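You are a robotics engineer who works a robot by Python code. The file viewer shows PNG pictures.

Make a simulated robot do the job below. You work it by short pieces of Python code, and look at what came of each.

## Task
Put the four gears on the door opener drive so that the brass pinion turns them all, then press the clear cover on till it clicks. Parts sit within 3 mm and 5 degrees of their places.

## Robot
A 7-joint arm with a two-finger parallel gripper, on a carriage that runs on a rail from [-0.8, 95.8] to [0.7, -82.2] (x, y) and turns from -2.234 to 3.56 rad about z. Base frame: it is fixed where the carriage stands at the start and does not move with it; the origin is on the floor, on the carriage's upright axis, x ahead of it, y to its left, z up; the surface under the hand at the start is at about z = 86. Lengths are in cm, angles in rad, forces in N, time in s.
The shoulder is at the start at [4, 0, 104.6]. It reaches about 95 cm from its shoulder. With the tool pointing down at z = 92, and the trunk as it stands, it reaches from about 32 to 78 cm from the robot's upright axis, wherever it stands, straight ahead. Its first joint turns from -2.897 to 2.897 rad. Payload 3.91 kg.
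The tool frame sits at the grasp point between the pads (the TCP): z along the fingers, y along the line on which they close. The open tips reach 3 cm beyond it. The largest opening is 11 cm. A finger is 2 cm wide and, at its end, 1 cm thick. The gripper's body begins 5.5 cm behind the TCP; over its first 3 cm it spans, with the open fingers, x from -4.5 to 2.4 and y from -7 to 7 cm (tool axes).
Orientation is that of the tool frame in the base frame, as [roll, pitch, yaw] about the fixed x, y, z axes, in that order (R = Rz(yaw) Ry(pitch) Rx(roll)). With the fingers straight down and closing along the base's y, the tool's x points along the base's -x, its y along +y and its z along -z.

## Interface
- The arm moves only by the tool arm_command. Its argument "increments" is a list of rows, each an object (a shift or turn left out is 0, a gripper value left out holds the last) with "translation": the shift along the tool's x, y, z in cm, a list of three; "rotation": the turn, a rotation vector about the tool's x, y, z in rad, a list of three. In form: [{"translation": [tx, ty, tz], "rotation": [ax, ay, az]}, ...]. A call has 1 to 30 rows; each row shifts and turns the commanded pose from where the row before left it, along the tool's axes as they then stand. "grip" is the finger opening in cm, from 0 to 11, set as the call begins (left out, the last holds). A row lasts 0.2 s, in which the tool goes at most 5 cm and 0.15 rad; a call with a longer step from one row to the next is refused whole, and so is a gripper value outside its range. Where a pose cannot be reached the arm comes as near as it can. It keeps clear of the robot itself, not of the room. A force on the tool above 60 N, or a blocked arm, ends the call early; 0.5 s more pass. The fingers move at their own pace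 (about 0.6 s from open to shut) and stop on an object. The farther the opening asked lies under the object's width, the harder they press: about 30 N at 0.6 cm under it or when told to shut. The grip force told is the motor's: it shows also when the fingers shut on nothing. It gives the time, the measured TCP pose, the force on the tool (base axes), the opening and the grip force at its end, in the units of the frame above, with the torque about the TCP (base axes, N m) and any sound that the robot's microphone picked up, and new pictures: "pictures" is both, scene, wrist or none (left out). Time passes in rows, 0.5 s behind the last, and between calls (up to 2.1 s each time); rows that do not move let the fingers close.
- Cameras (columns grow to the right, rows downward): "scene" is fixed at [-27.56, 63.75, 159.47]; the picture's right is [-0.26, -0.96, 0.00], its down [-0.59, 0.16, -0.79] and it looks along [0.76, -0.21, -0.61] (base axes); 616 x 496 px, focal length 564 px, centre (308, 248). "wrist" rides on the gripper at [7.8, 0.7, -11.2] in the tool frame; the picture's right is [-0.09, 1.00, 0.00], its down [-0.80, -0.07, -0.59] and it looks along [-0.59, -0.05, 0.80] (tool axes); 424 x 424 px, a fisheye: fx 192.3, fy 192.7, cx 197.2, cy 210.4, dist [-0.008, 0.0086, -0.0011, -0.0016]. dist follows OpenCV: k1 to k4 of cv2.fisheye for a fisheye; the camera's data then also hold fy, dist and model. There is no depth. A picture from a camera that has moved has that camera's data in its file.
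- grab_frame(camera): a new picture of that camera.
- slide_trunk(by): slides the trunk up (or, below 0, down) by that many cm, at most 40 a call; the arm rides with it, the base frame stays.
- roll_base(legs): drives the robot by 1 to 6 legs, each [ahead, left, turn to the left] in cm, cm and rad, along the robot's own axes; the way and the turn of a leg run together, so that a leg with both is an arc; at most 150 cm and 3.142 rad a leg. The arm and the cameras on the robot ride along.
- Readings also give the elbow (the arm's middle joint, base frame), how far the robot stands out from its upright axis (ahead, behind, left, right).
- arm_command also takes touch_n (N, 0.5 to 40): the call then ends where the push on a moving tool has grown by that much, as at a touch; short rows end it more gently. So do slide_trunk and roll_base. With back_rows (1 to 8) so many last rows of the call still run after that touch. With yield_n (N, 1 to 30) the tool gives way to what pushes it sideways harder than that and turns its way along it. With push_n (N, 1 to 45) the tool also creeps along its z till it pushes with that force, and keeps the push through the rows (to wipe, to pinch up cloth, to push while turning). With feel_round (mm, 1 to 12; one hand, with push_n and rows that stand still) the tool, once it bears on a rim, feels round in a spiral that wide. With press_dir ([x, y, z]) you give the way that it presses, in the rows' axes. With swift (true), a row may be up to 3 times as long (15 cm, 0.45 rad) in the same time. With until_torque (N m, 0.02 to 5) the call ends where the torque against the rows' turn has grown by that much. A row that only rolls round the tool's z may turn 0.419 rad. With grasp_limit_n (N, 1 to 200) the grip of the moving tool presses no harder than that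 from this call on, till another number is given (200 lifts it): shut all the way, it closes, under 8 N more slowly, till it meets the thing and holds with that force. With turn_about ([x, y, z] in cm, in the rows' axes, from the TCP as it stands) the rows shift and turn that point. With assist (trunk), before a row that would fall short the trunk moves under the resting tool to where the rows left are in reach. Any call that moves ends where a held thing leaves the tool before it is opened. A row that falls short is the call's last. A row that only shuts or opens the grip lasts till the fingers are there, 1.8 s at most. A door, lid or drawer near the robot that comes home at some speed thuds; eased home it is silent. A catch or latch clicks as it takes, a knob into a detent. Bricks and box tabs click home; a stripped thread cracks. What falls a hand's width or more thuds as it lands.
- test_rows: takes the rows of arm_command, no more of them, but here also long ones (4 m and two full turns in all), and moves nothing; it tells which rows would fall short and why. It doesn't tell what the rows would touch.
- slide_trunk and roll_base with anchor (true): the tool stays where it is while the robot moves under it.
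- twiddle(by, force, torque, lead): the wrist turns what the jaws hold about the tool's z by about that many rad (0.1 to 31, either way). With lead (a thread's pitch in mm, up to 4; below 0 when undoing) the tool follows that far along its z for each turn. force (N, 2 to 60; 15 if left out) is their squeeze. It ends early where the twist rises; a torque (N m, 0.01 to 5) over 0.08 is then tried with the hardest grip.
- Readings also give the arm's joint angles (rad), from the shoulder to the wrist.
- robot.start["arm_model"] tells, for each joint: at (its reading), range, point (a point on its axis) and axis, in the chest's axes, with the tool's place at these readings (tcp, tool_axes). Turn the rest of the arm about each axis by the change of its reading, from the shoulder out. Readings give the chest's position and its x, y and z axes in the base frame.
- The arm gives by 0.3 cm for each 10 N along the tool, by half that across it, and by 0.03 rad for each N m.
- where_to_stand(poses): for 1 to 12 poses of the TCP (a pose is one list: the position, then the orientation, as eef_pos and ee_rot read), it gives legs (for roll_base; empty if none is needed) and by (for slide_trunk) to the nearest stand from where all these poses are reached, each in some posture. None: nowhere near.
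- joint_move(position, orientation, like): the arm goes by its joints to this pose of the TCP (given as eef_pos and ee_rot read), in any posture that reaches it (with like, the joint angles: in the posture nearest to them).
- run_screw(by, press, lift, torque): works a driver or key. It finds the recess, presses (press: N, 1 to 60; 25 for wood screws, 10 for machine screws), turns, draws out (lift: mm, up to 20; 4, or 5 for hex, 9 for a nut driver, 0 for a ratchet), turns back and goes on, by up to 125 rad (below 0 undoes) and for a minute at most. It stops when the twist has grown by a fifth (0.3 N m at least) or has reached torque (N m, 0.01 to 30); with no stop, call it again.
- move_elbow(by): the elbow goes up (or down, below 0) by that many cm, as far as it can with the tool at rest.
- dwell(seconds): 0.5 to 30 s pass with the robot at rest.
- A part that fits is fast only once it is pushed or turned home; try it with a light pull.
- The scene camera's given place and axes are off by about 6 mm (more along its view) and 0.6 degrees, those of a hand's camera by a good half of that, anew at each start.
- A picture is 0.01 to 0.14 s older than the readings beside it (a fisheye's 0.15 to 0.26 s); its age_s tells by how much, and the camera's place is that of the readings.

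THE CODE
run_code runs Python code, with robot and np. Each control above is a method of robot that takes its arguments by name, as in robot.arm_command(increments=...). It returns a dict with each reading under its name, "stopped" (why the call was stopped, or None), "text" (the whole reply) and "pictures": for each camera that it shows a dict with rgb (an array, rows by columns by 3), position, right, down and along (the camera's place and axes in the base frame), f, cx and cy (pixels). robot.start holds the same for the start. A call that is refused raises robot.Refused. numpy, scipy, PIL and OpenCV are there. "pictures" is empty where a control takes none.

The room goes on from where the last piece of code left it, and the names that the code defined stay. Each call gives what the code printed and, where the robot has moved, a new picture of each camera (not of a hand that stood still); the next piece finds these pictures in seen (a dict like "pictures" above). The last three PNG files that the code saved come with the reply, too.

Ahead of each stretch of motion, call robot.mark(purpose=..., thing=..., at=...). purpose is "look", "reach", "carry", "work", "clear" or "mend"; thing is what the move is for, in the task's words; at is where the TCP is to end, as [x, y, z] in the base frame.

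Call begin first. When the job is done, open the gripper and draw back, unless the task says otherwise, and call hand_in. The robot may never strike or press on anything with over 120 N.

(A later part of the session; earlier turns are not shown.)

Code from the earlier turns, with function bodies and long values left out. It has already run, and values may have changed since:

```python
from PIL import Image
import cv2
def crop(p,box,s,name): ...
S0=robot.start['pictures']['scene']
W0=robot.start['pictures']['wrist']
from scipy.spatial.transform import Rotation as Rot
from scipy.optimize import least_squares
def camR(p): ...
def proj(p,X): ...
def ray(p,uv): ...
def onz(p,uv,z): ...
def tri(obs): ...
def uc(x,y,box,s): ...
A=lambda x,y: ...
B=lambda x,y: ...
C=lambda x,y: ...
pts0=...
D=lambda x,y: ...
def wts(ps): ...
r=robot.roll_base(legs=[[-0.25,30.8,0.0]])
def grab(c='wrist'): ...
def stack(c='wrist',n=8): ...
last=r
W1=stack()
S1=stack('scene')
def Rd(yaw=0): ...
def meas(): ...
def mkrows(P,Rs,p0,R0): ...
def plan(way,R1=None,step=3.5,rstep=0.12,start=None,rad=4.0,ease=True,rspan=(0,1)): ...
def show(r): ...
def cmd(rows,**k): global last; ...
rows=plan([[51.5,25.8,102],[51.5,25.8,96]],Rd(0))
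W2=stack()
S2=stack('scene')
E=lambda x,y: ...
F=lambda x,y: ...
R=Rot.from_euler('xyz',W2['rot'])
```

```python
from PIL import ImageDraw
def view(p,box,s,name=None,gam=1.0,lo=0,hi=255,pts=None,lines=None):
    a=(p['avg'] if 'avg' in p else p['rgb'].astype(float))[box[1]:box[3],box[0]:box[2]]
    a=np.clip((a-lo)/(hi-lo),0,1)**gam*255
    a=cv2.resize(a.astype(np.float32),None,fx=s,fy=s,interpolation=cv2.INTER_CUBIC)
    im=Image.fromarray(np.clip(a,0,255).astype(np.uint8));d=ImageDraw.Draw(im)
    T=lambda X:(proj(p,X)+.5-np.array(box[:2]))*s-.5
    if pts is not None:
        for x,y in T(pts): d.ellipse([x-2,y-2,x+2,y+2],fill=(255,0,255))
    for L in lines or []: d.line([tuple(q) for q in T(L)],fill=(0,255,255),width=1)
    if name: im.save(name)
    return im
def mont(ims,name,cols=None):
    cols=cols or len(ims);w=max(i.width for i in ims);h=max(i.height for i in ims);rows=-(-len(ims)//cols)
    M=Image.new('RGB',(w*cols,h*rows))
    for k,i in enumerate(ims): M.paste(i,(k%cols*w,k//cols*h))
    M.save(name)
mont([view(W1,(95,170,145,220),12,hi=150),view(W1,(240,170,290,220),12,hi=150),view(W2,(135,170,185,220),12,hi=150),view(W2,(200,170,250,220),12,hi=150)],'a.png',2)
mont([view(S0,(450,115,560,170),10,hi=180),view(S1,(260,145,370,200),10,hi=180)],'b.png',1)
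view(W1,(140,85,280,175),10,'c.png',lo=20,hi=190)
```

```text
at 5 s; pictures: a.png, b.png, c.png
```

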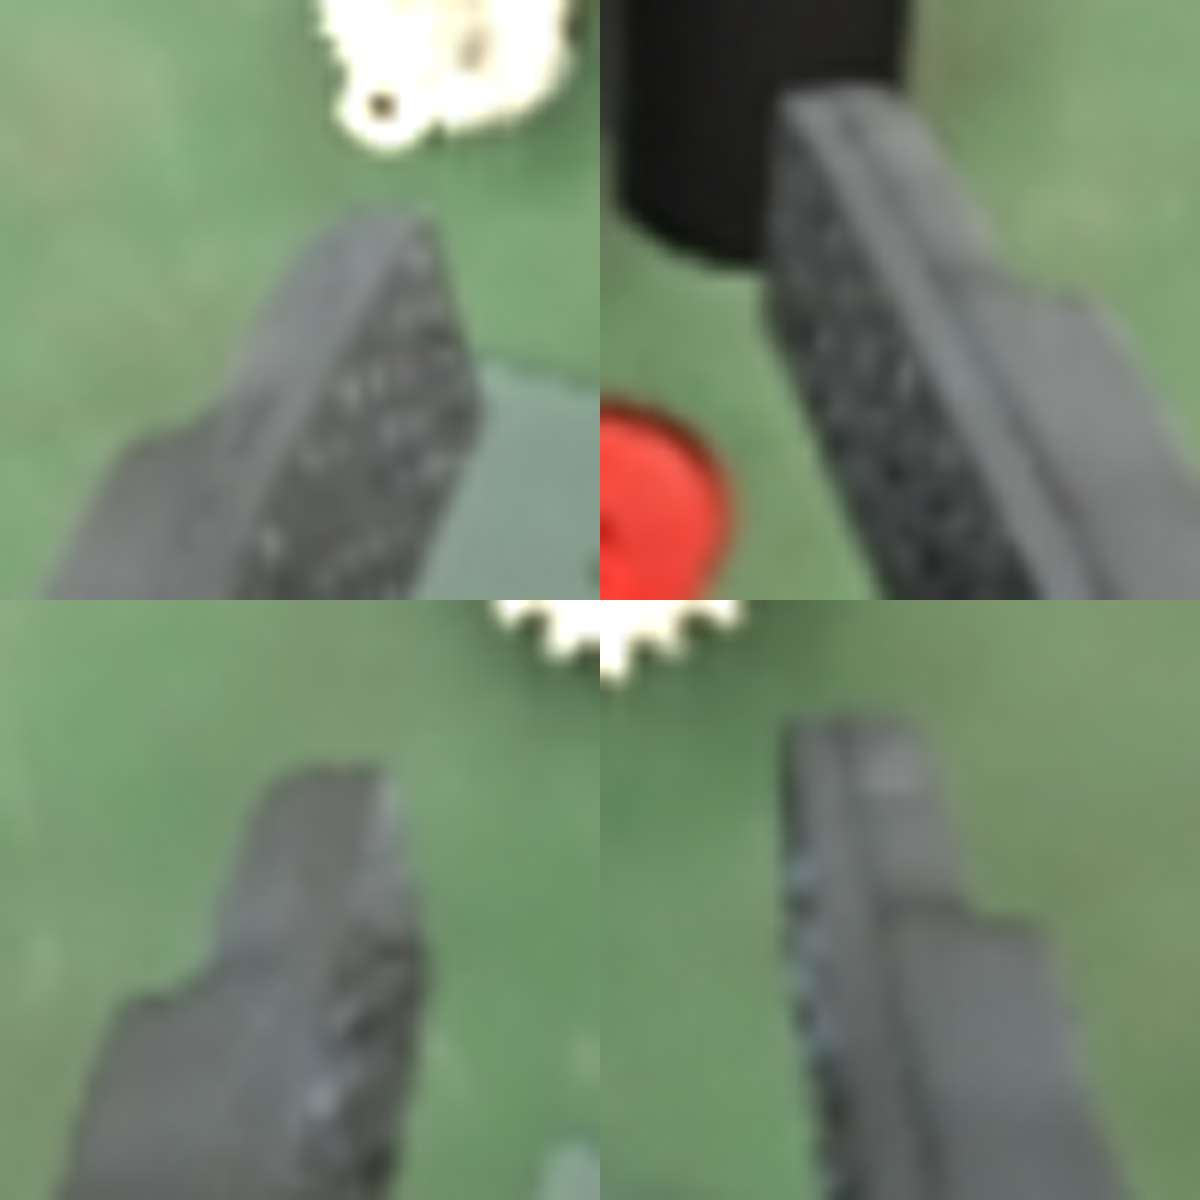

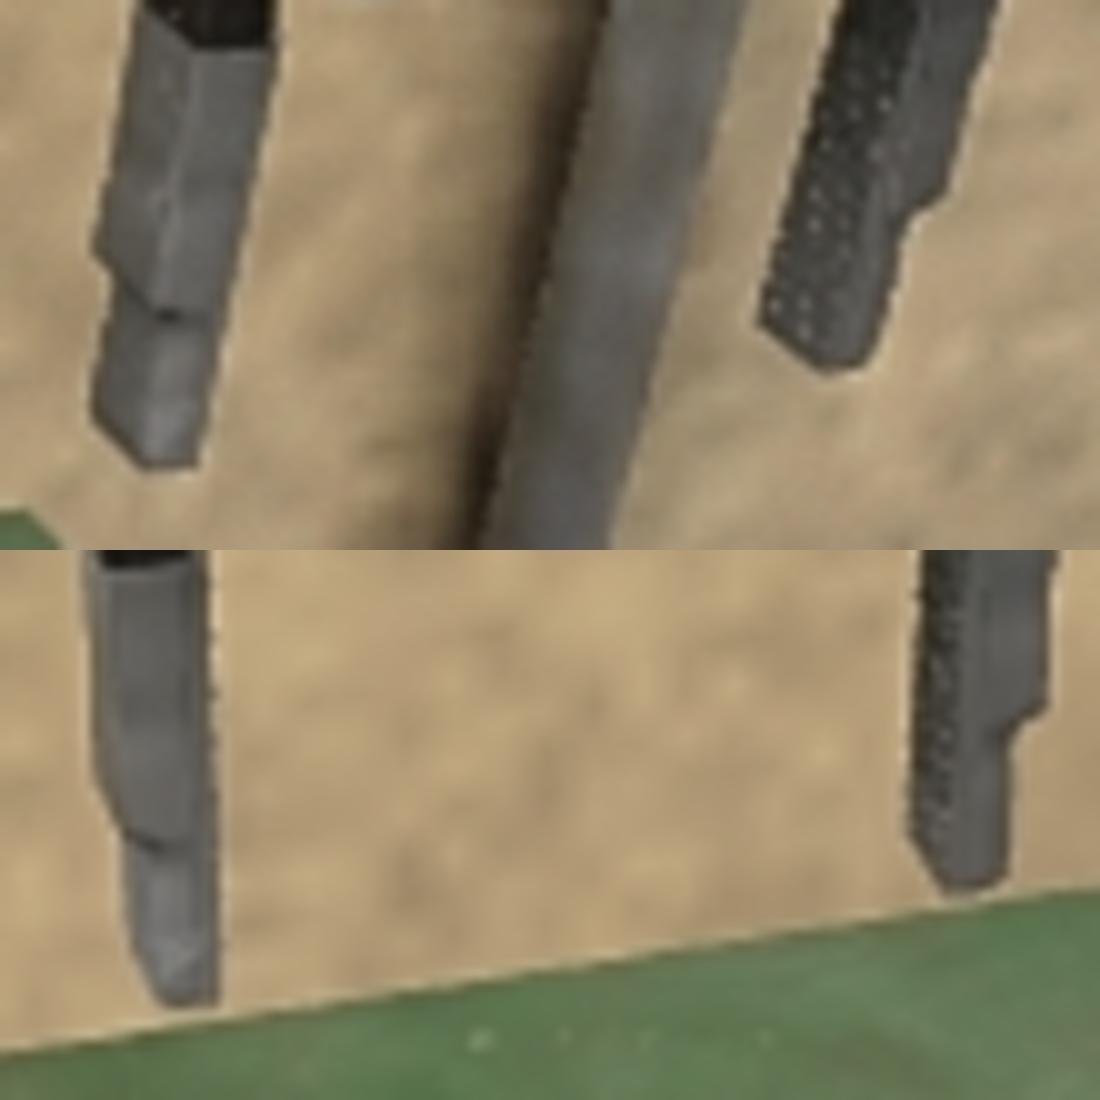

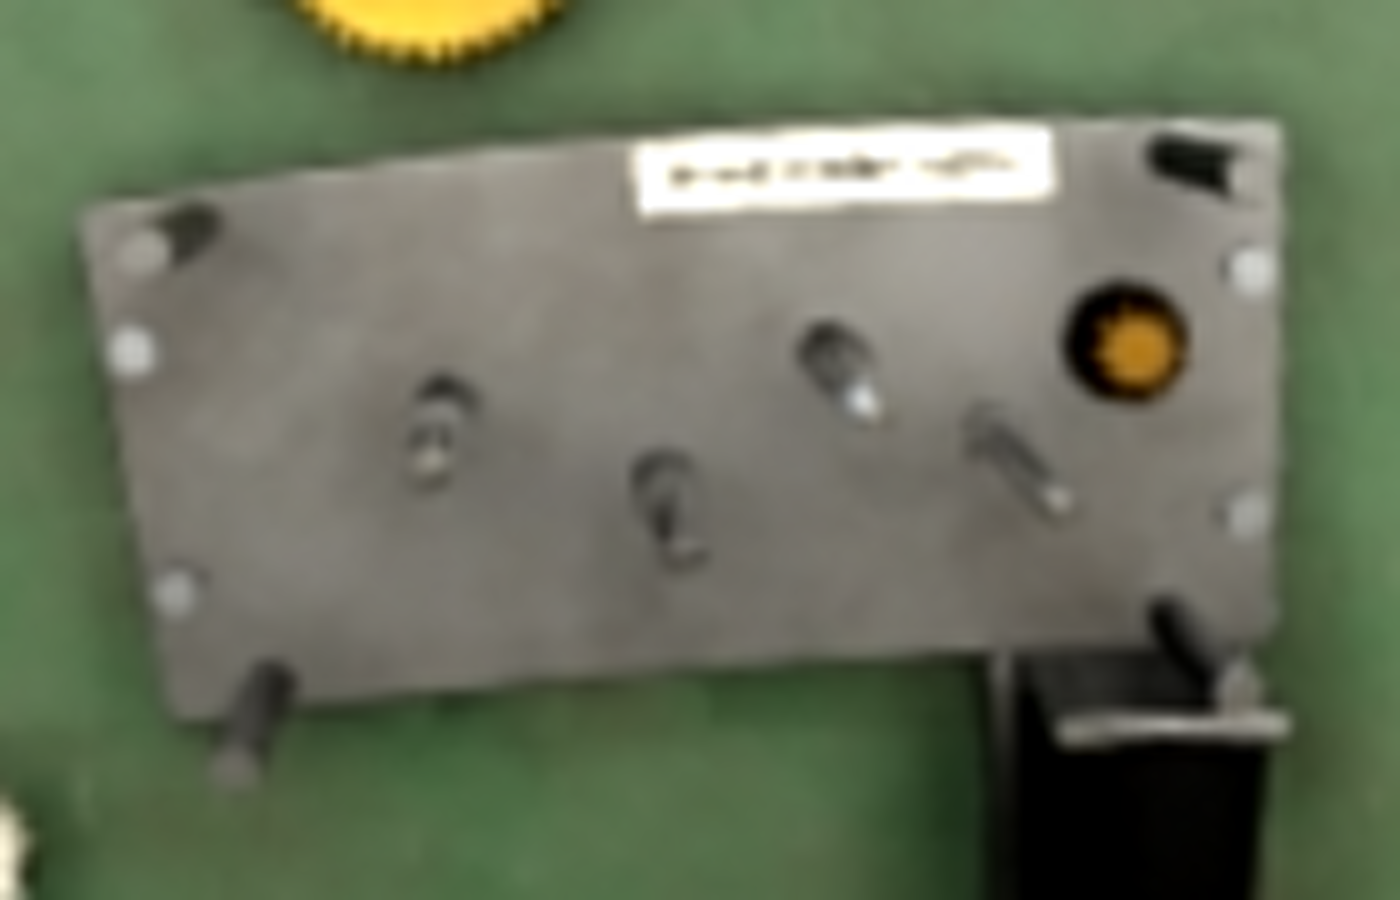

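```python
W0['tcp']=np.array(robot.start['eef_pos']);W0['rot']=np.array(robot.start['ee_rot'])
V={0:W0,1:W1,2:W2}
G=lambda x,y:uc(x,y,(140,85),10);H=lambda x,y:uc(x,y,(235,0),8);I_=lambda x,y:uc(x,y,(140,120),11);J=lambda x,y:uc(x,y,(355,190),11)
OBS=[] # (view,name,uv,sigma)
def add(v,f,sig=0.35,**k):
    for n,q in k.items(): OBS.append((v,n,f(*q) if f else np.array(q,float),sig))
for n,(a,b) in pts0.items():
    s=0.7 if n[0]=='s' or n in('knob','pin','pBL') else 0.4
    OBS.append(('S',n,a,s));OBS.append((0,n,b,s))
add('S',A,0.4,bBR=(944,346),bFL=(175,654),bBL=(140,511),cFL=(166,763));add('S',D,blue=(318,222))
add(0,B,bFR=(449,380),bBR=(439,521),bFL=(899,438))
add(1,G,bFR=(131,351),bBR=(174,594),bFL=(1251,269),bBL=(1247,515),pFR=(142,254),pBR=(236,767),pFL=(1252,176),pBL=(1240,690),cFR=(82,212),cBR=(174,723),cFL=(1283,122),pin=(1139,350))
add(1,G,0.6,s1=(1059,501),s2=(868,406),s3=(684,552),s4=(429,468));add(1,F,white=(101,773),red=(769,1006),yel=(432,146),knob=(323,1076))
add(2,H,bFR=(232,371),bBR=(251,795),pBR=(548,1085),cFR=(134,144),cBR=(178,1028));add(2,H,0.6,s4=(988,620));add(2,I_,white=(584,561));add(2,E,red=(1074,913))
# finger corners: (cam, view, sx, y, uv)
FO=[]
for (b,o,gap,sy,near,far) in [((95,170),(0,0),10.99,-1,(432,205),(485,410)),((240,170),(600,0),10.99,1,(778,95),(760,315)),((135,170),(0,600),3.98,-1,(390,765),(432,970)),((200,170),(600,600),3.98,1,(780,720),(783,935))]:
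    for sx,q,s in((1,near,.6),(-1,far,1.0)): FO.append(('W',None,sx,sy*gap/2,uc(q[0]-o[0],q[1]-o[1],b,12),s))
FO+=[('S',0,1,5.495,uc(197,468,(450,115),10),.6),('S',0,-1,-5.495,uc(755,325,(450,115),10),.6),('S',0,1,-5.495,uc(822,377,(450,115),10),.7),
('S',1,1,5.495,uc(220,1008-550,(260,145),10),.6),('S',1,-1,-5.495,uc(908,838-550,(260,145),10),.6),('S',1,1,-5.495,uc(945,896-550,(260,145),10),.7),
('S',2,1,1.99,J(262,643),.7),('S',2,-1,-1.99,J(443,550),.8),('S',2,1,-1.99,J(480,605),.8)]
ZG={'s':'zs','p':'zp','b':'zb','c':'zc','h':'zh'}
def zname(n):
    if n in('pin','blue'): return n+'z'
    return ZG.get(n[0],n+'z')
def camRot(p): return Rot.from_matrix(camR(p).T)
Rn0=Rot.from_matrix(np.array([[-0.089,0.996,0],[-0.801,-0.071,-0.594],[-0.592,-0.053,0.804]]).T);tn0=np.array([7.8,0.7,-11.2])
SOL={}
def mkcam(p,pos,R):
    q=dict(p);M=R.as_matrix();q.update(position=pos,right=M[:,0],down=M[:,1],along=M[:,2]);return q
EXTRA=[]
def BA(verbose=True):
    global SOL,CAM,PT,TOOL,MT,MR
    P={'nt':np.zeros(3),'nr':np.zeros(3),'mt':np.zeros(3),'mr':np.zeros(3),'St':np.zeros(3),'Sr':np.zeros(3),'fw':np.array([.9,3.0]),'pp':np.zeros(2)}
    for k in V:P['T%s'%k]=np.zeros(6)
    names=sorted({o[1] for o in OBS})
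    for n in names:
        ob=[(S0 if o[0]=='S' else V[o[0]],o[2]) for o in OBS if o[1]==n]
        X=tri(ob)[0] if len(ob)>1 else onz(*ob[0],89.8)
        P[n]=X[:2];P[zname(n)]=X[2:]
    for k in P:
        if k in SOL:P[k]=SOL[k]
    keys=list(P);ix=np.cumsum([0]+[len(P[k]) for k in keys]);x0=np.concatenate([P[k] for k in keys])
    byv={}
    for o in OBS: byv.setdefault(o[0],[]).append(o)
    pre={k:(Rot.from_euler('xyz',p['rot']),camRot(p)) for k,p in V.items()}
    def f(x,out=False):
        Q={k:x[ix[i]:ix[i+1]] for i,k in enumerate(keys)}
        res=[Q['nt']/.03,Q['nr']/.005,Q['mt']/.35,Q['mr']/.006,Q['St']/.7,Q['Sr']/.01,(Q['fw']-[.95,3])/[.1,.06],(x-x0)*1e-2,Q['pp']/.4]
        tn=tn0+Q['nt'];Rn=Rot.from_rotvec(Q['nr'])*Rn0;mt=tn+Q['mt'];mr=Rot.from_rotvec(Q['mr'])*Rn
        cams={'S':mkcam(S0,S0['position']+Q['St'],Rot.from_rotvec(Q['Sr'])*camRot(S0))};tool={}
        for k,p in V.items():
            T=Q['T%s'%k];t=p['tcp']+T[:3];R=Rot.from_rotvec(T[3:])*pre[k][0];tool[k]=(t,R)
            res+=[T[:3]/.05,T[3:]/.0015,(t+R.apply(tn)-p['position'])/.07,(R*Rn*pre[k][1].inv()).as_rotvec()/.002]
            cams[k]=mkcam(p,t+R.apply(mt),R*mr)
        cams['W']=mkcam(W0,mt,mr)
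        for k in cams:
            if k!='S': cams[k]['cx']=197.2+Q['pp'][0];cams[k]['cy']=210.4+Q['pp'][1]
        pt={n:np.r_[Q[n],Q[zname(n)]] for n in names};rep=[]
        for v,os in byv.items():
            e=proj(cams[v],[pt[o[1]] for o in os])-np.array([o[2] for o in os]);res.append((e/np.array([o[3] for o in os])[:,None]).ravel())
            if out: rep+=[(v,o[1],ee) for o,ee in zip(os,e)]
        for c,v,sx,y,uv,s in FO:
            X=np.array([sx*Q['fw'][0],y,Q['fw'][1]])
            if c=='S':X=tool[v][0]+tool[v][1].apply(X)
            e=proj(cams[c],X)[0]-uv;res.append(e/s)
            if out: rep.append((c,'fing%s %s %s'%(v,sx,y),e))
        for g in EXTRA: res.append(np.atleast_1d(g(Q,pt,cams,tool)))
        return (Q,cams,pt,tool,mt,mr,rep) if out else np.concatenate(res)
    s=least_squares(f,x0,loss='soft_l1',f_scale=2,x_scale='jac')
    SOL,CAM,PT,TOOL,MT,MR,rep=f(s.x,True)
    sd=np.sqrt(np.diag(np.linalg.pinv(s.jac.T@s.jac)));SD={k:sd[ix[i]:ix[i+1]] for i,k in enumerate(keys)}
    if verbose:
        print('cost',s.cost)
        for k in ['mt','mr','St','Sr','fw','pp']+['T%s'%k for k in list(V)[-4:]]:print(k,np.round(SOL[k],4),np.round(SD[k],3))
        for n in names:print(n,PT[n],SD[n],SD[zname(n)])
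        for v,n,e in rep:
            if np.abs(e).max()>0.8:print('  res',v,n,e)
BA()
```

```text
cost 44.36512595533528
mt [ 0.734  0.502 -0.319] [0.069 0.051 0.101]
mr [-0.001 -0.003 -0.003] [0.003 0.003 0.003]
St [-0.712  0.391  1.706] [0.253 0.264 0.273]
Sr [ 0.003  0.012 -0.005] [0.002 0.003 0.003]
fw [0.907 3.017] [0.028 0.06 ]
pp [ 0.023 -0.143] [0.377 0.379]
T0 [-0.01  -0.001 -0.058 -0.001 -0.    -0.001] [0.042 0.038 0.045 0.001 0.001 0.001]
T1 [ 0.022  0.012 -0.035  0.001  0.    -0.   ] [0.042 0.039 0.041 0.001 0.001 0.001]
T2 [-0.058 -0.021  0.05  -0.    -0.001  0.001] [0.047 0.039 0.045 0.001 0.001 0.001]
bBL [44.185 59.826 87.091] [0.147 0.107] [0.136]
bBR [44.381 34.195 87.091] [0.088 0.064] [0.136]
bFL [38.192 59.751 87.091] [0.127 0.106] [0.136]
bFR [38.442 34.171 87.091] [0.091 0.069] [0.136]
blue [41.363 78.78  89.535] [68.964 14.498] [70.95]
cBR [47.812 33.34  86.59 ] [0.094 0.065] [0.132]
cFL [34.706 60.644 86.59 ] [0.133 0.11 ] [0.132]
cFR [34.967 33.303 86.59 ] [0.094 0.07 ] [0.132]
knob [70.492 30.895 87.849] [0.332 0.141] [0.348]
pBL [46.837 57.999 92.436] [0.133 0.106] [0.122]
pBR [46.982 35.986 92.436] [0.083 0.064] [0.122]
pFL [35.56  57.94  92.436] [0.118 0.097] [0.122]
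pFR [35.619 35.926 92.436] [0.092 0.076] [0.122]
pin [40.012 56.696 88.127] [0.141 0.114] [0.229]
red [67.978 53.528 87.858] [0.171 0.119] [0.178]
s1 [42.201 53.655 93.289] [0.138 0.111] [0.13]
s2 [40.113 49.821 93.289] [0.13  0.104] [0.13]
s3 [42.894 45.947 93.289] [0.13  0.102] [0.13]
s4 [40.705 41.129 93.289] [0.094 0.088] [0.13]
white [50.529 25.946 91.174] [0.107 0.057] [0.175]
yel [28.924 41.897 89.028] [0.104 0.085] [0.155]
  res S cFR [-0.933 -0.274]
  res W fingNone -1 5.495 [-0.095 -1.023]
  res W fingNone 1 -1.99 [ 0.914 -0.242]
  res S fing2 -1 -1.99 [-0.272 -0.854]
at 5 s; pictures: none, as the robot has not moved
```

```python
import inspect
def vv(k): 
    q=dict(CAM[k]);return q
def finger_lines(k,gap,w=0.95,zt=3.0):
    t,R=TOOL[k];L=[]
    for sy in(-1,1):
        zz=np.linspace(-4,zt,15)
        L.append(t+R.apply([[w,sy*gap/2,z] for z in zz]+[[-w,sy*gap/2,z] for z in zz[::-1]]))
    return L
view(CAM[1],(80,165,310,255),6,'a.png',hi=160,lines=finger_lines(1,10.99))
q=dict(CAM['S']);q['avg']=S2['avg']
view(q,(355,190,425,290),11,'b.png',hi=200,lines=finger_lines(2,3.98)+[np.array([PT['white'],PT['white']-[0,0,5]])])
view(CAM[2],(130,120,260,250),9,'c.png',lines=finger_lines(2,3.98)+[np.array([PT['white'],PT['white']-[0,0,5]])]+[np.array([[PT['white'][0]+3*np.cos(a),PT['white'][1]+3*np.sin(a),86.6] for a in np.linspace(0,6.3,60)])])
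```

```text
at 5 s; pictures: a.png, b.png, c.png
```

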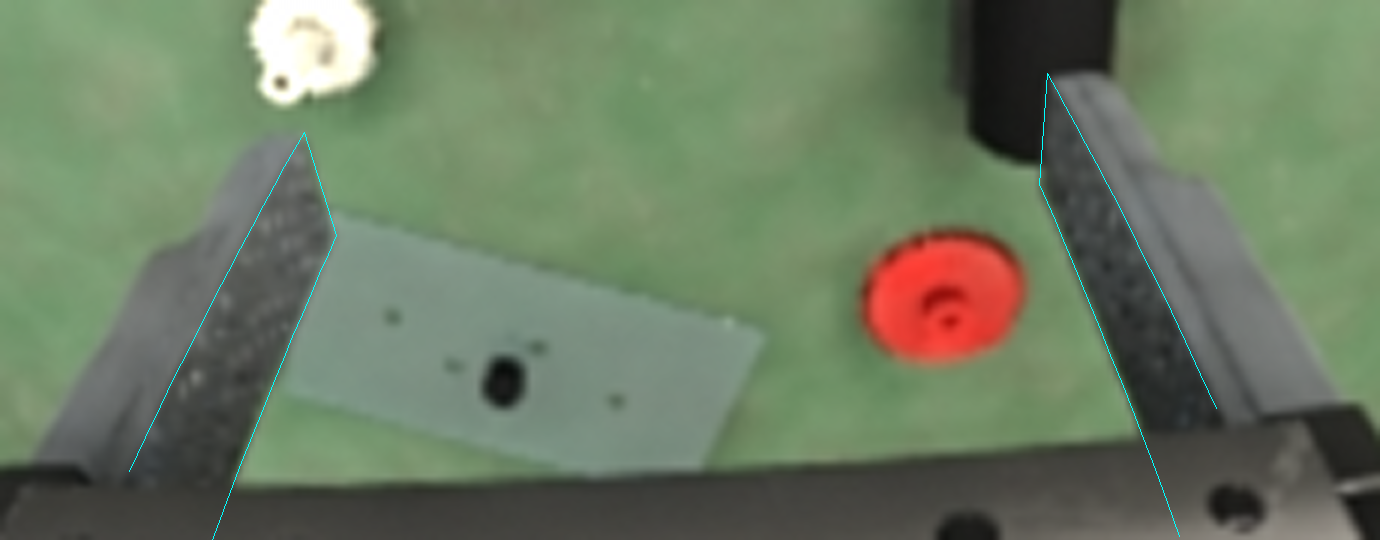

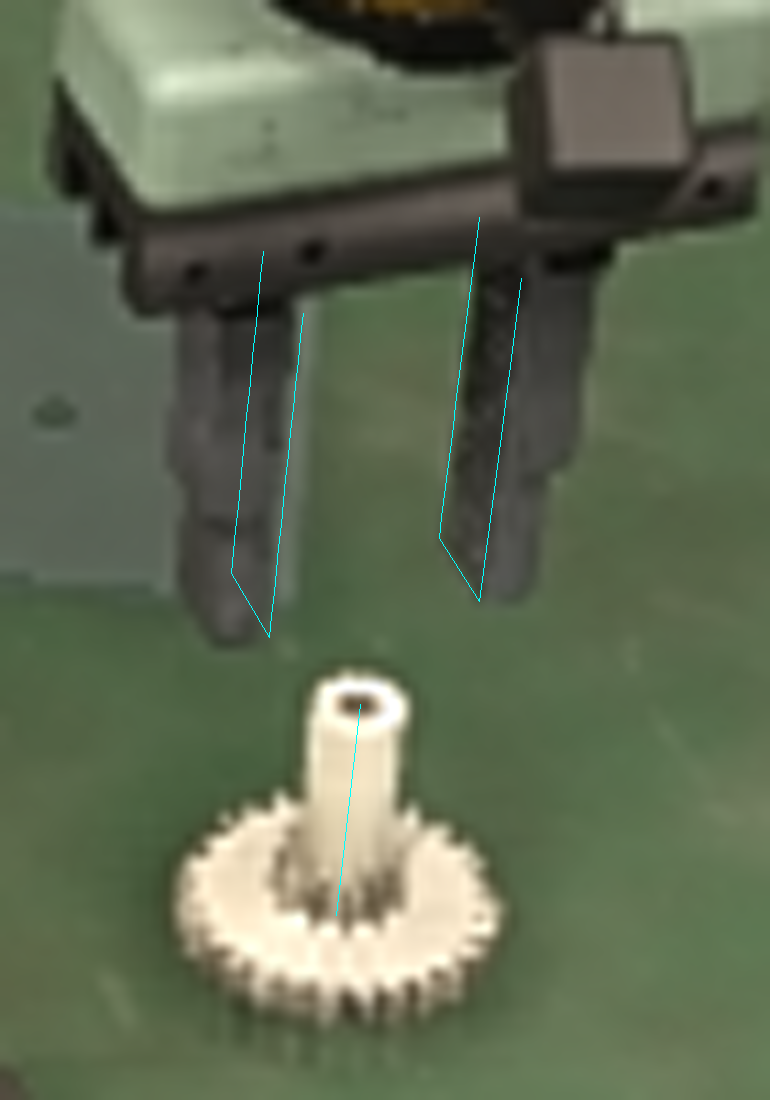

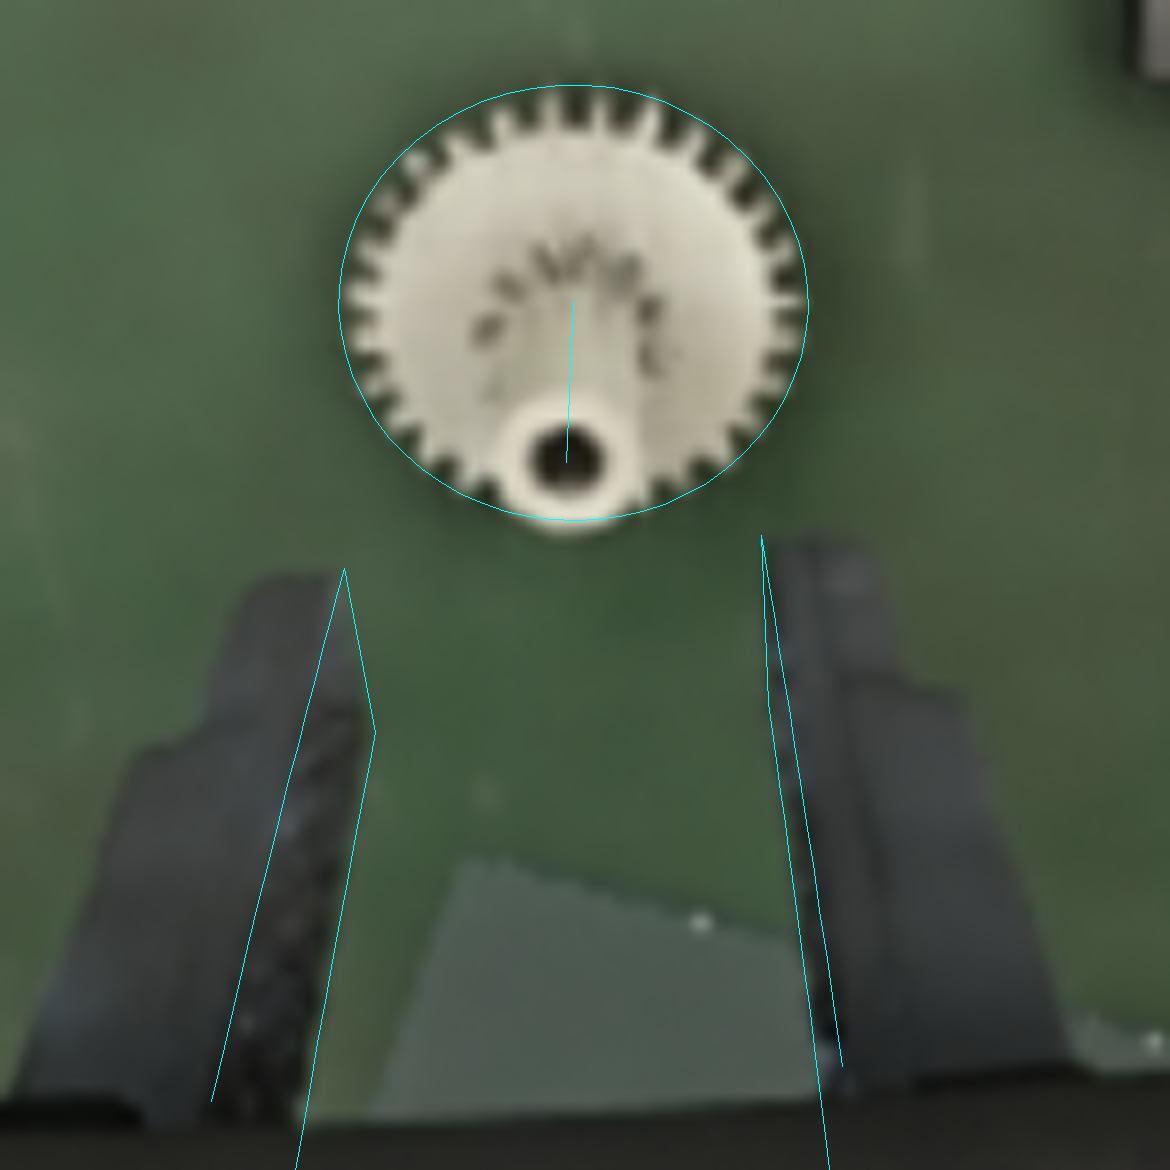

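```python
robot.mark(purpose="reach",thing="white gear",at=[50.53,25.95,91.9])
cmd(plan([[50.53,25.95,94.2],[50.53,25.95,91.9]],Rd(0),step=1.5,start=TOOL[2],rad=1.5))
W3=stack();V[3]=W3
def camof(p):
    R=Rot.from_euler('xyz',p['rot']);tn=tn0+SOL['nt'];Rn=Rot.from_rotvec(SOL['nr'])*Rn0
    R2=camRot(p)*Rn.inv();R=Rot.from_rotvec((R2*R.inv()).as_rotvec()*.4)*R
    t=.67*p['tcp']+.33*(p['position']-R.apply(tn))
    q=mkcam(p,t+R.apply(MT),R*MR);q['cx']=197.2+SOL['pp'][0];q['cy']=210.4+SOL['pp'][1];q['T']=(t,R);return q
def circ(c,r,z=None):
    a=np.linspace(0,2*np.pi,60);return np.c_[c[0]+r*np.cos(a),c[1]+r*np.sin(a),np.full(60,c[2] if z is None else z)]
def blob(p,uv,rad=5,dark=True):
    g=p['avg'].max(2) ;uv=np.array(uv,float);Y,X=np.mgrid[:g.shape[0],:g.shape[1]]
    for i in range(6):
        m=np.hypot(X-uv[0],Y-uv[1])<=rad;v=g[m] if dark else -g[m];lo,hi=v.min(),np.percentile(v,75)
        w=np.clip(((hi-v)/(hi-lo)-.25)/.5,0,1);uv=np.array([(X[m]*w).sum(),(Y[m]*w).sum()])/w.sum()
    return uv,np.sqrt(w.sum()/np.pi)
c3=camof(W3);u0=proj(c3,PT['white'])[0];u,rr=blob(W3,u0,8);print(u0,u,rr)
still=lambda n:[{'translation':[0,0,0]}]*n
if np.linalg.norm(u-u0)<3.5:
    cmd(still(3),grip=0)
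    W4=stack();V[4]=W4;print(blob(W4,u0,8))
    mont([view(W3,(150,135,235,235),8),view(W4,(150,135,235,235),8)],'a.png')
else: view(W3,(150,135,235,235),8,'a.png')
```

```text
t 6.4 pos [50.48, 26.05, 91.61] rot [3.141, -0.002, -3.14] F [0.7, 0.6, 0.8] T [0.01, 0.0, -0.03] gap 3.98 0.0 stopped None
    joint angles: [0.066, 0.466, -0.035, 1.957, 0.024, 0.719, -0.124]
    joints allow a turn about the tool's z of: [4.014, -3.84]
[190.101 207.752] [191.632 208.258] 4.711984158573632
t 7.3 pos [50.48, 26.06, 91.61] rot [3.141, -0.002, -3.14] F [-0.4, -0.9, -0.4] T [0.02, 0.02, -0.01] gap 1.46 29.9 stopped None
    mean force: [-0.08, 0.12, 0.1]
    joint angles: [0.066, 0.466, -0.035, 1.957, 0.024, 0.719, -0.124]
    joints allow a turn about the tool's z of: [4.014, -3.84]
(array([190.794, 208.86 ]), np.float64(4.856161311742941))
at 7 s; pictures: scene, wrist, a.png
```

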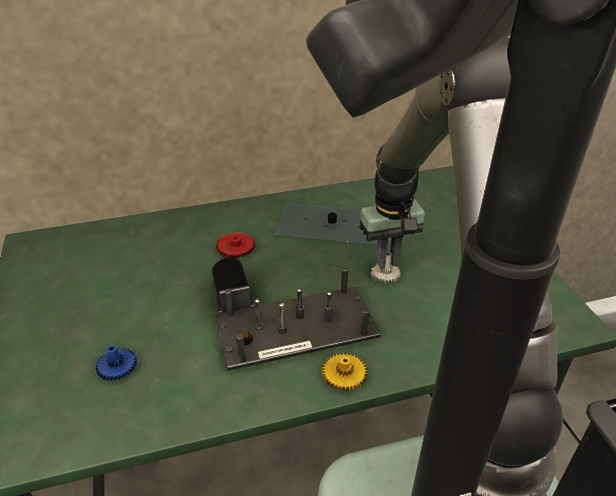

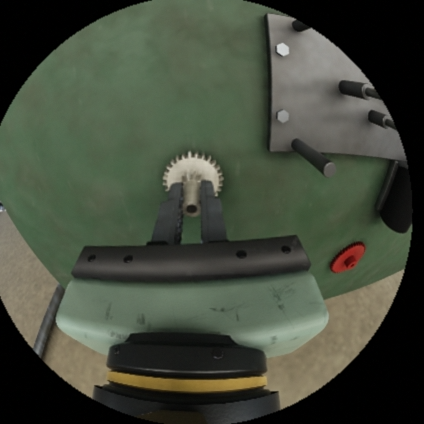

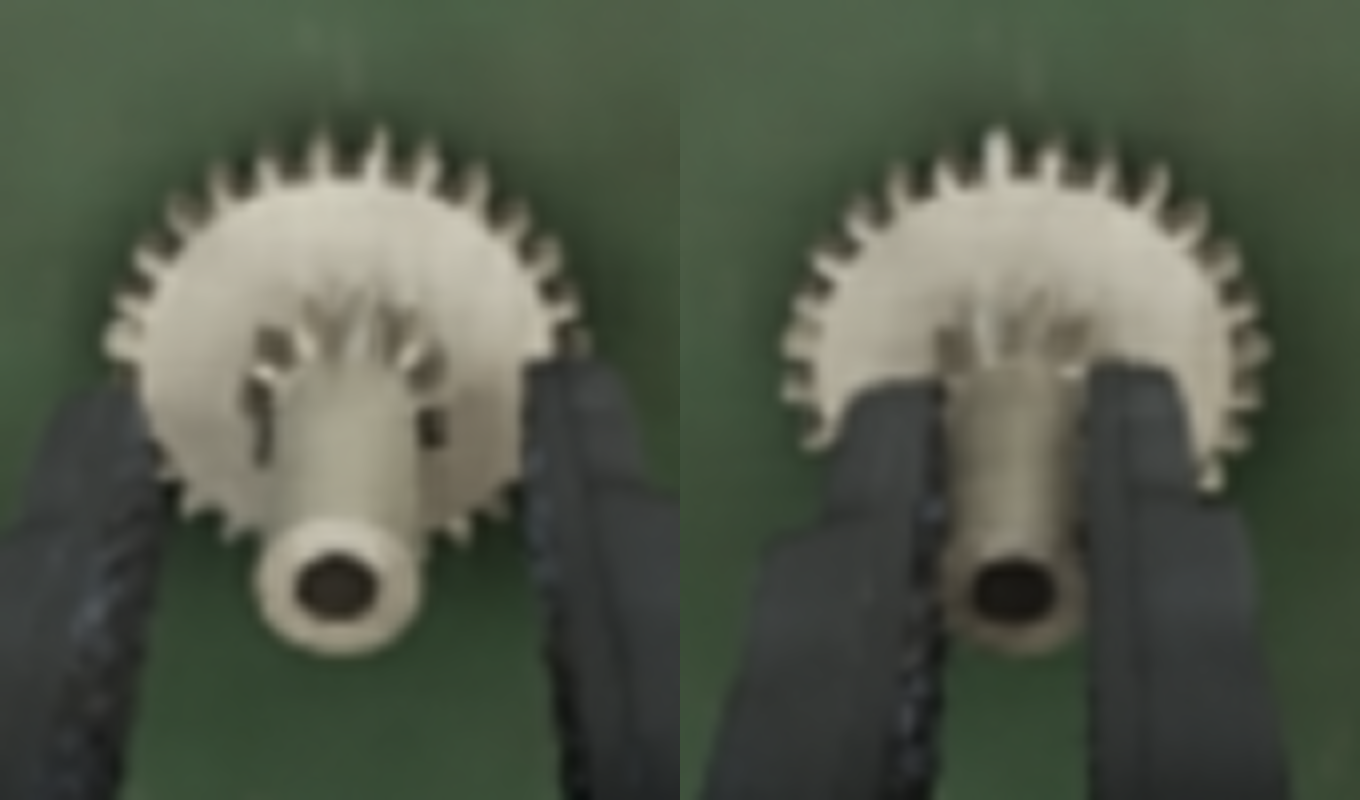

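```python
robot.mark(purpose="carry",thing="white gear",at=[42.2,53.65,100])
cmd(plan([[50.48,26.06,102],[44.0,48.5,101.5]],Rd(0),rad=6))
W5=stack();V[5]=W5;S5=stack('scene')
view(W5,(60,90,330,250),5,'a.png',gam=.8)
view(W3,(255,0,415,285),5,'b.png',gam=.8)
```

```text
t 10.8 pos [44.0, 48.36, 101.66] rot [3.141, -0.002, -3.14] F [0.4, -1.4, -0.4] T [0.0, -0.03, 0.02] gap 1.47 29.8 stopped None
    joint angles: [-0.318, 0.246, 0.115, 1.967, -0.035, 0.932, 0.442]
    joints allow a turn about the tool's z of: [3.665, -4.363]
at 11 s; pictures: scene, wrist, a.png, b.png
```

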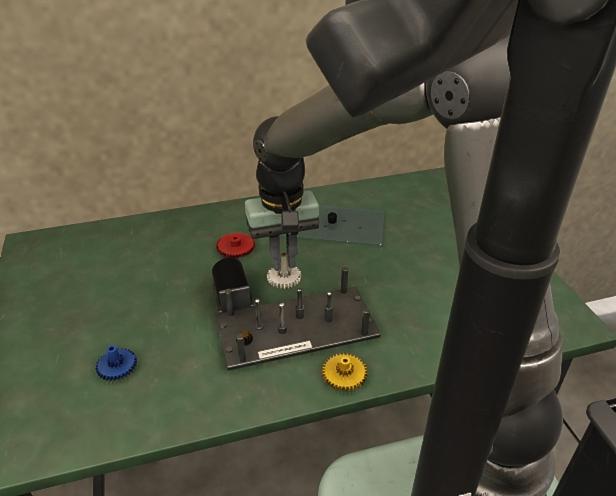

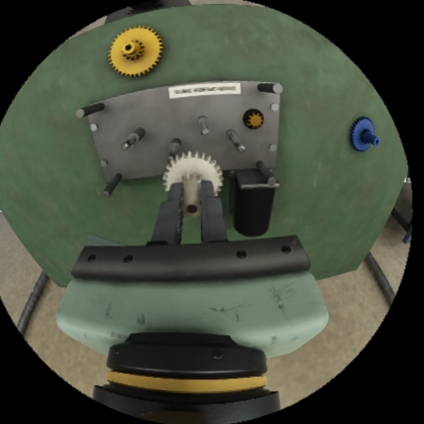

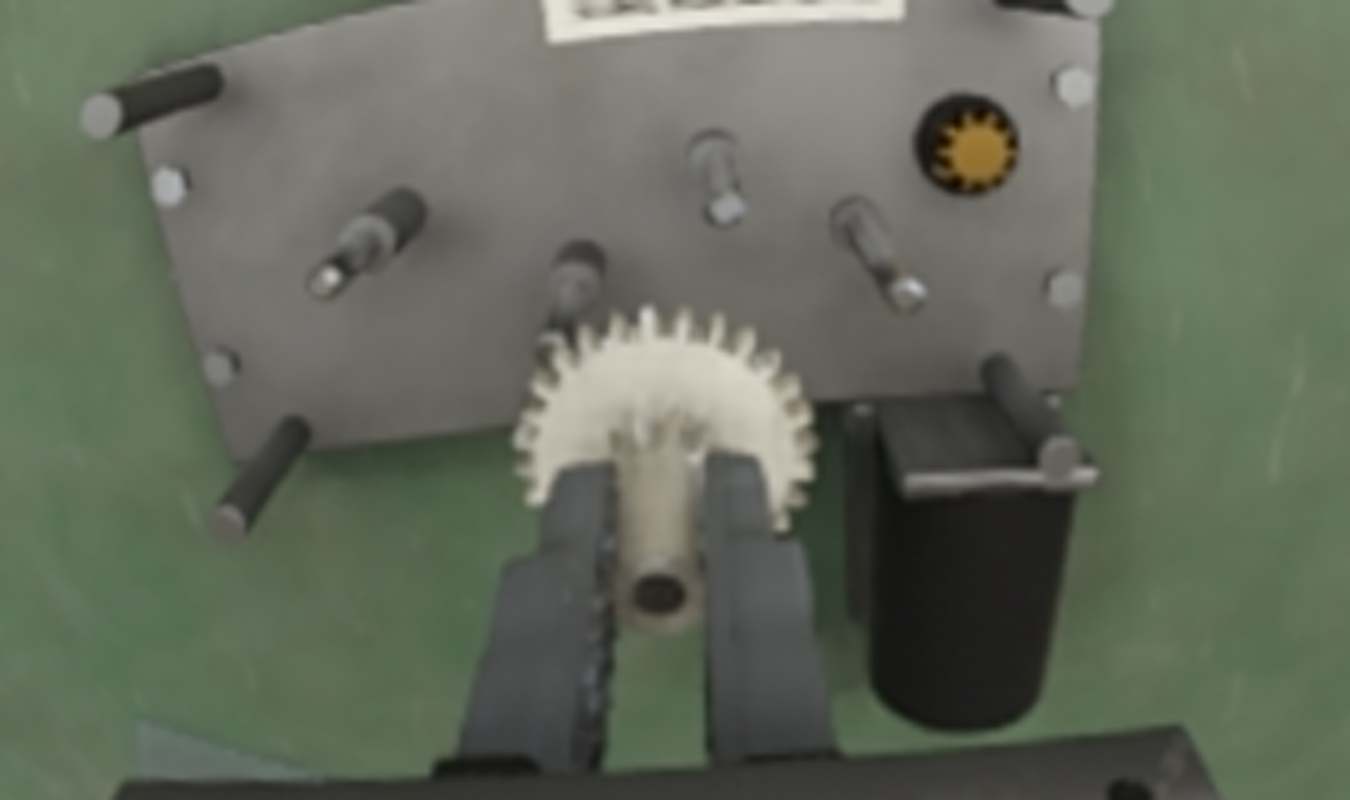

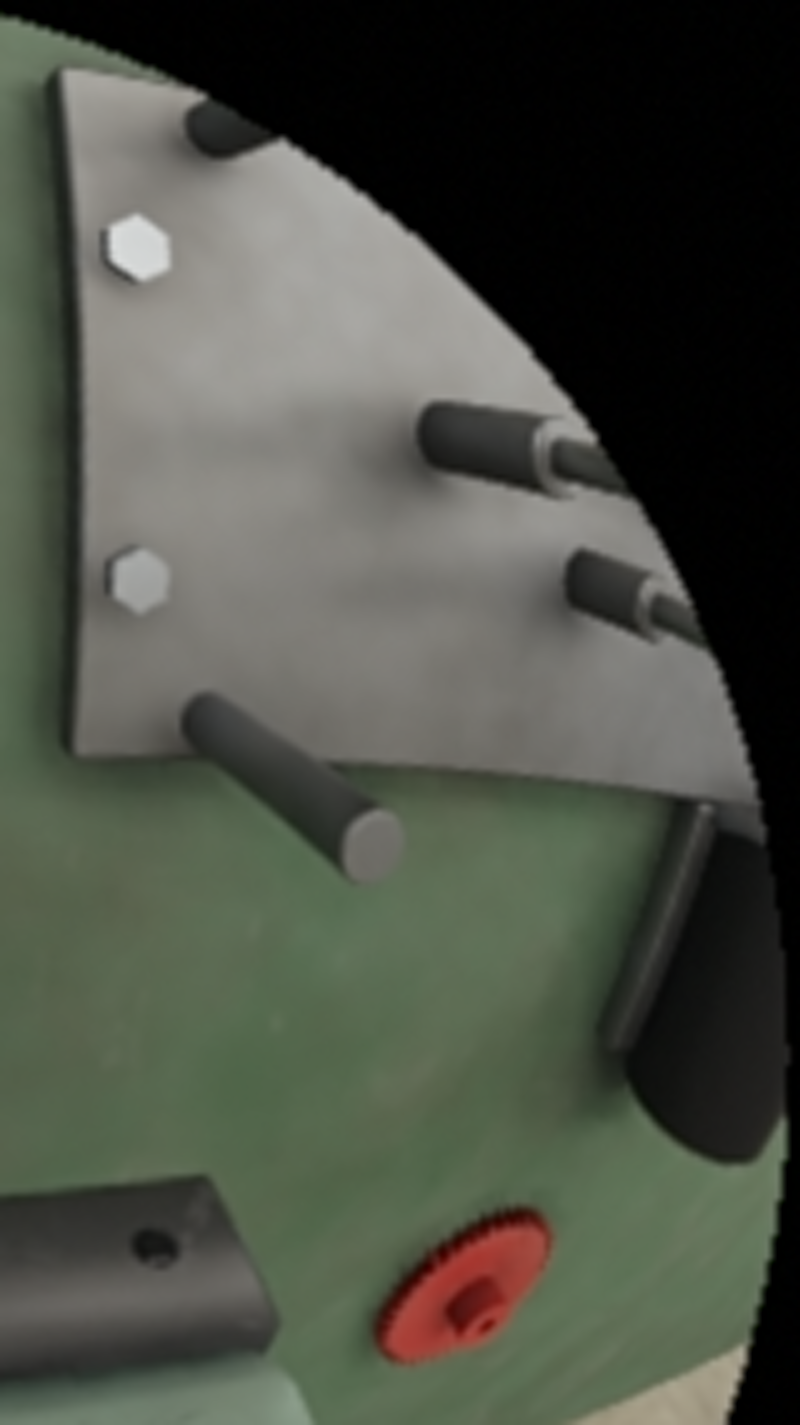

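```python
from scipy.ndimage import map_coordinates,gaussian_filter
from scipy.optimize import minimize
K=lambda x,y:uc(x,y,(60,90),5);L_=lambda x,y:uc(x,y,(255,0),5)
V.pop(4,None)
add(3,L_,bFR=(139,248),bBR=(140,579),pBR=(373,845),cFR=(62,68),cBR=(76,755),red=(487,1325));add(3,None,0.25,white=u)
add(5,K,0.3,pFR=(101,117),pBR=(228,521),pBL=(1058,455),bFR=(168,186),bBR=(219,367),bFL=(1074,86),bBL=(1064,289),pin=(976,152));add(5,K,0.4,s1=(908,292),s2=(727,208),s4=(324,282))
def patches(c,items,name,h=11,s=12,cols=5,gam=.8,draw=True):
    ims=[];bx={}
    for n,X,r in items:
        uv=proj(c,X)[0];b=[int(round(uv[0]))-h,int(round(uv[1]))-h];b+=[b[0]+2*h,b[1]+2*h];bx[n]=b
        if min(b)<0 or b[2]>c['rgb'].shape[1] or b[3]>c['rgb'].shape[0]: continue
        im=view(c,b,s,gam=gam,pts=[X],lines=[circ(X,r)] if draw else None);ImageDraw.Draw(im).text((3,3),n+' %d,%d'%tuple(b[:2]),fill=(255,255,0));ims.append(im)
    mont(ims,name,cols);return bx
BA()
RAD={'p':.5,'b':.55,'s':.3}
def items(ns): return [(n,PT[n],1.0 if n=='pin' else RAD.get(n[0],.35) if n not in('blue',) else .35) for n in ns]
LM=['pFR','pBR','pFL','pBL','bFR','bBR','bFL','bBL','pin','s1','s2','s3','s4']
patches(CAM[5],items(LM+['yel','blue']),'a.png')
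view(W5,(235,100,275,140),24,'b.png')
```

```text
cost 58.30345064148602
mt [ 0.736  0.452 -0.291] [0.064 0.045 0.098]
mr [-0.003 -0.003 -0.003] [0.002 0.003 0.002]
St [-0.724  0.309  1.68 ] [0.222 0.247 0.24 ]
Sr [ 0.004  0.011 -0.005] [0.002 0.003 0.002]
fw [0.908 3.016] [0.028 0.06 ]
pp [-0.041 -0.163] [0.376 0.373]
T1 [ 0.021 -0.001 -0.016  0.001  0.    -0.001] [0.038 0.034 0.037 0.001 0.001 0.001]
T2 [-0.081  0.038  0.098  0.001 -0.     0.   ] [0.034 0.033 0.046 0.001 0.001 0.001]
T3 [-0.015 -0.071  0.023 -0.001  0.     0.001] [0.035 0.035 0.039 0.001 0.001 0.001]
T5 [ 0.011 -0.    -0.039  0.    -0.001  0.001] [0.035 0.034 0.038 0.001 0.001 0.001]
bBL [44.215 59.848 87.223] [0.093 0.073] [0.112]
bBR [44.332 34.244 87.223] [0.066 0.048] [0.112]
bFL [38.19  59.803 87.223] [0.086 0.073] [0.112]
bFR [38.423 34.213 87.223] [0.067 0.051] [0.112]
blue [41.43  78.804 89.605] [69.04  14.603] [70.854]
cBR [47.792 33.421 86.683] [0.072 0.051] [0.118]
cFL [34.717 60.673 86.683] [0.107 0.087] [0.118]
cFR [34.968 33.349 86.683] [0.072 0.055] [0.118]
knob [70.423 30.988 87.96 ] [0.326 0.132] [0.344]
pBL [46.866 58.026 92.506] [0.089 0.066] [0.105]
pBR [46.941 36.052 92.506] [0.064 0.047] [0.105]
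pFL [35.562 57.967 92.506] [0.096 0.076] [0.105]
pFR [35.661 35.946 92.506] [0.067 0.057] [0.105]
pin [39.995 56.711 88.245] [0.092 0.081] [0.21]
red [67.85  53.568 88.063] [0.135 0.099] [0.149]
s1 [42.16  53.735 93.418] [0.084 0.063] [0.115]
s2 [40.095 49.942 93.418] [0.077 0.058] [0.115]
s3 [42.863 45.982 93.418] [0.116 0.093] [0.115]
s4 [40.656 41.117 93.418] [0.071 0.057] [0.115]
white [50.506 26.006 91.239] [0.099 0.045] [0.151]
yel [28.937 41.94  89.096] [0.085 0.071] [0.145]
  res S cFR [-0.848 -0.362]
  res W fingNone -1 5.495 [-0.07  -0.963]
  res W fingNone 1 -1.99 [ 0.925 -0.216]
at 11 s; pictures: a.png, b.png
```

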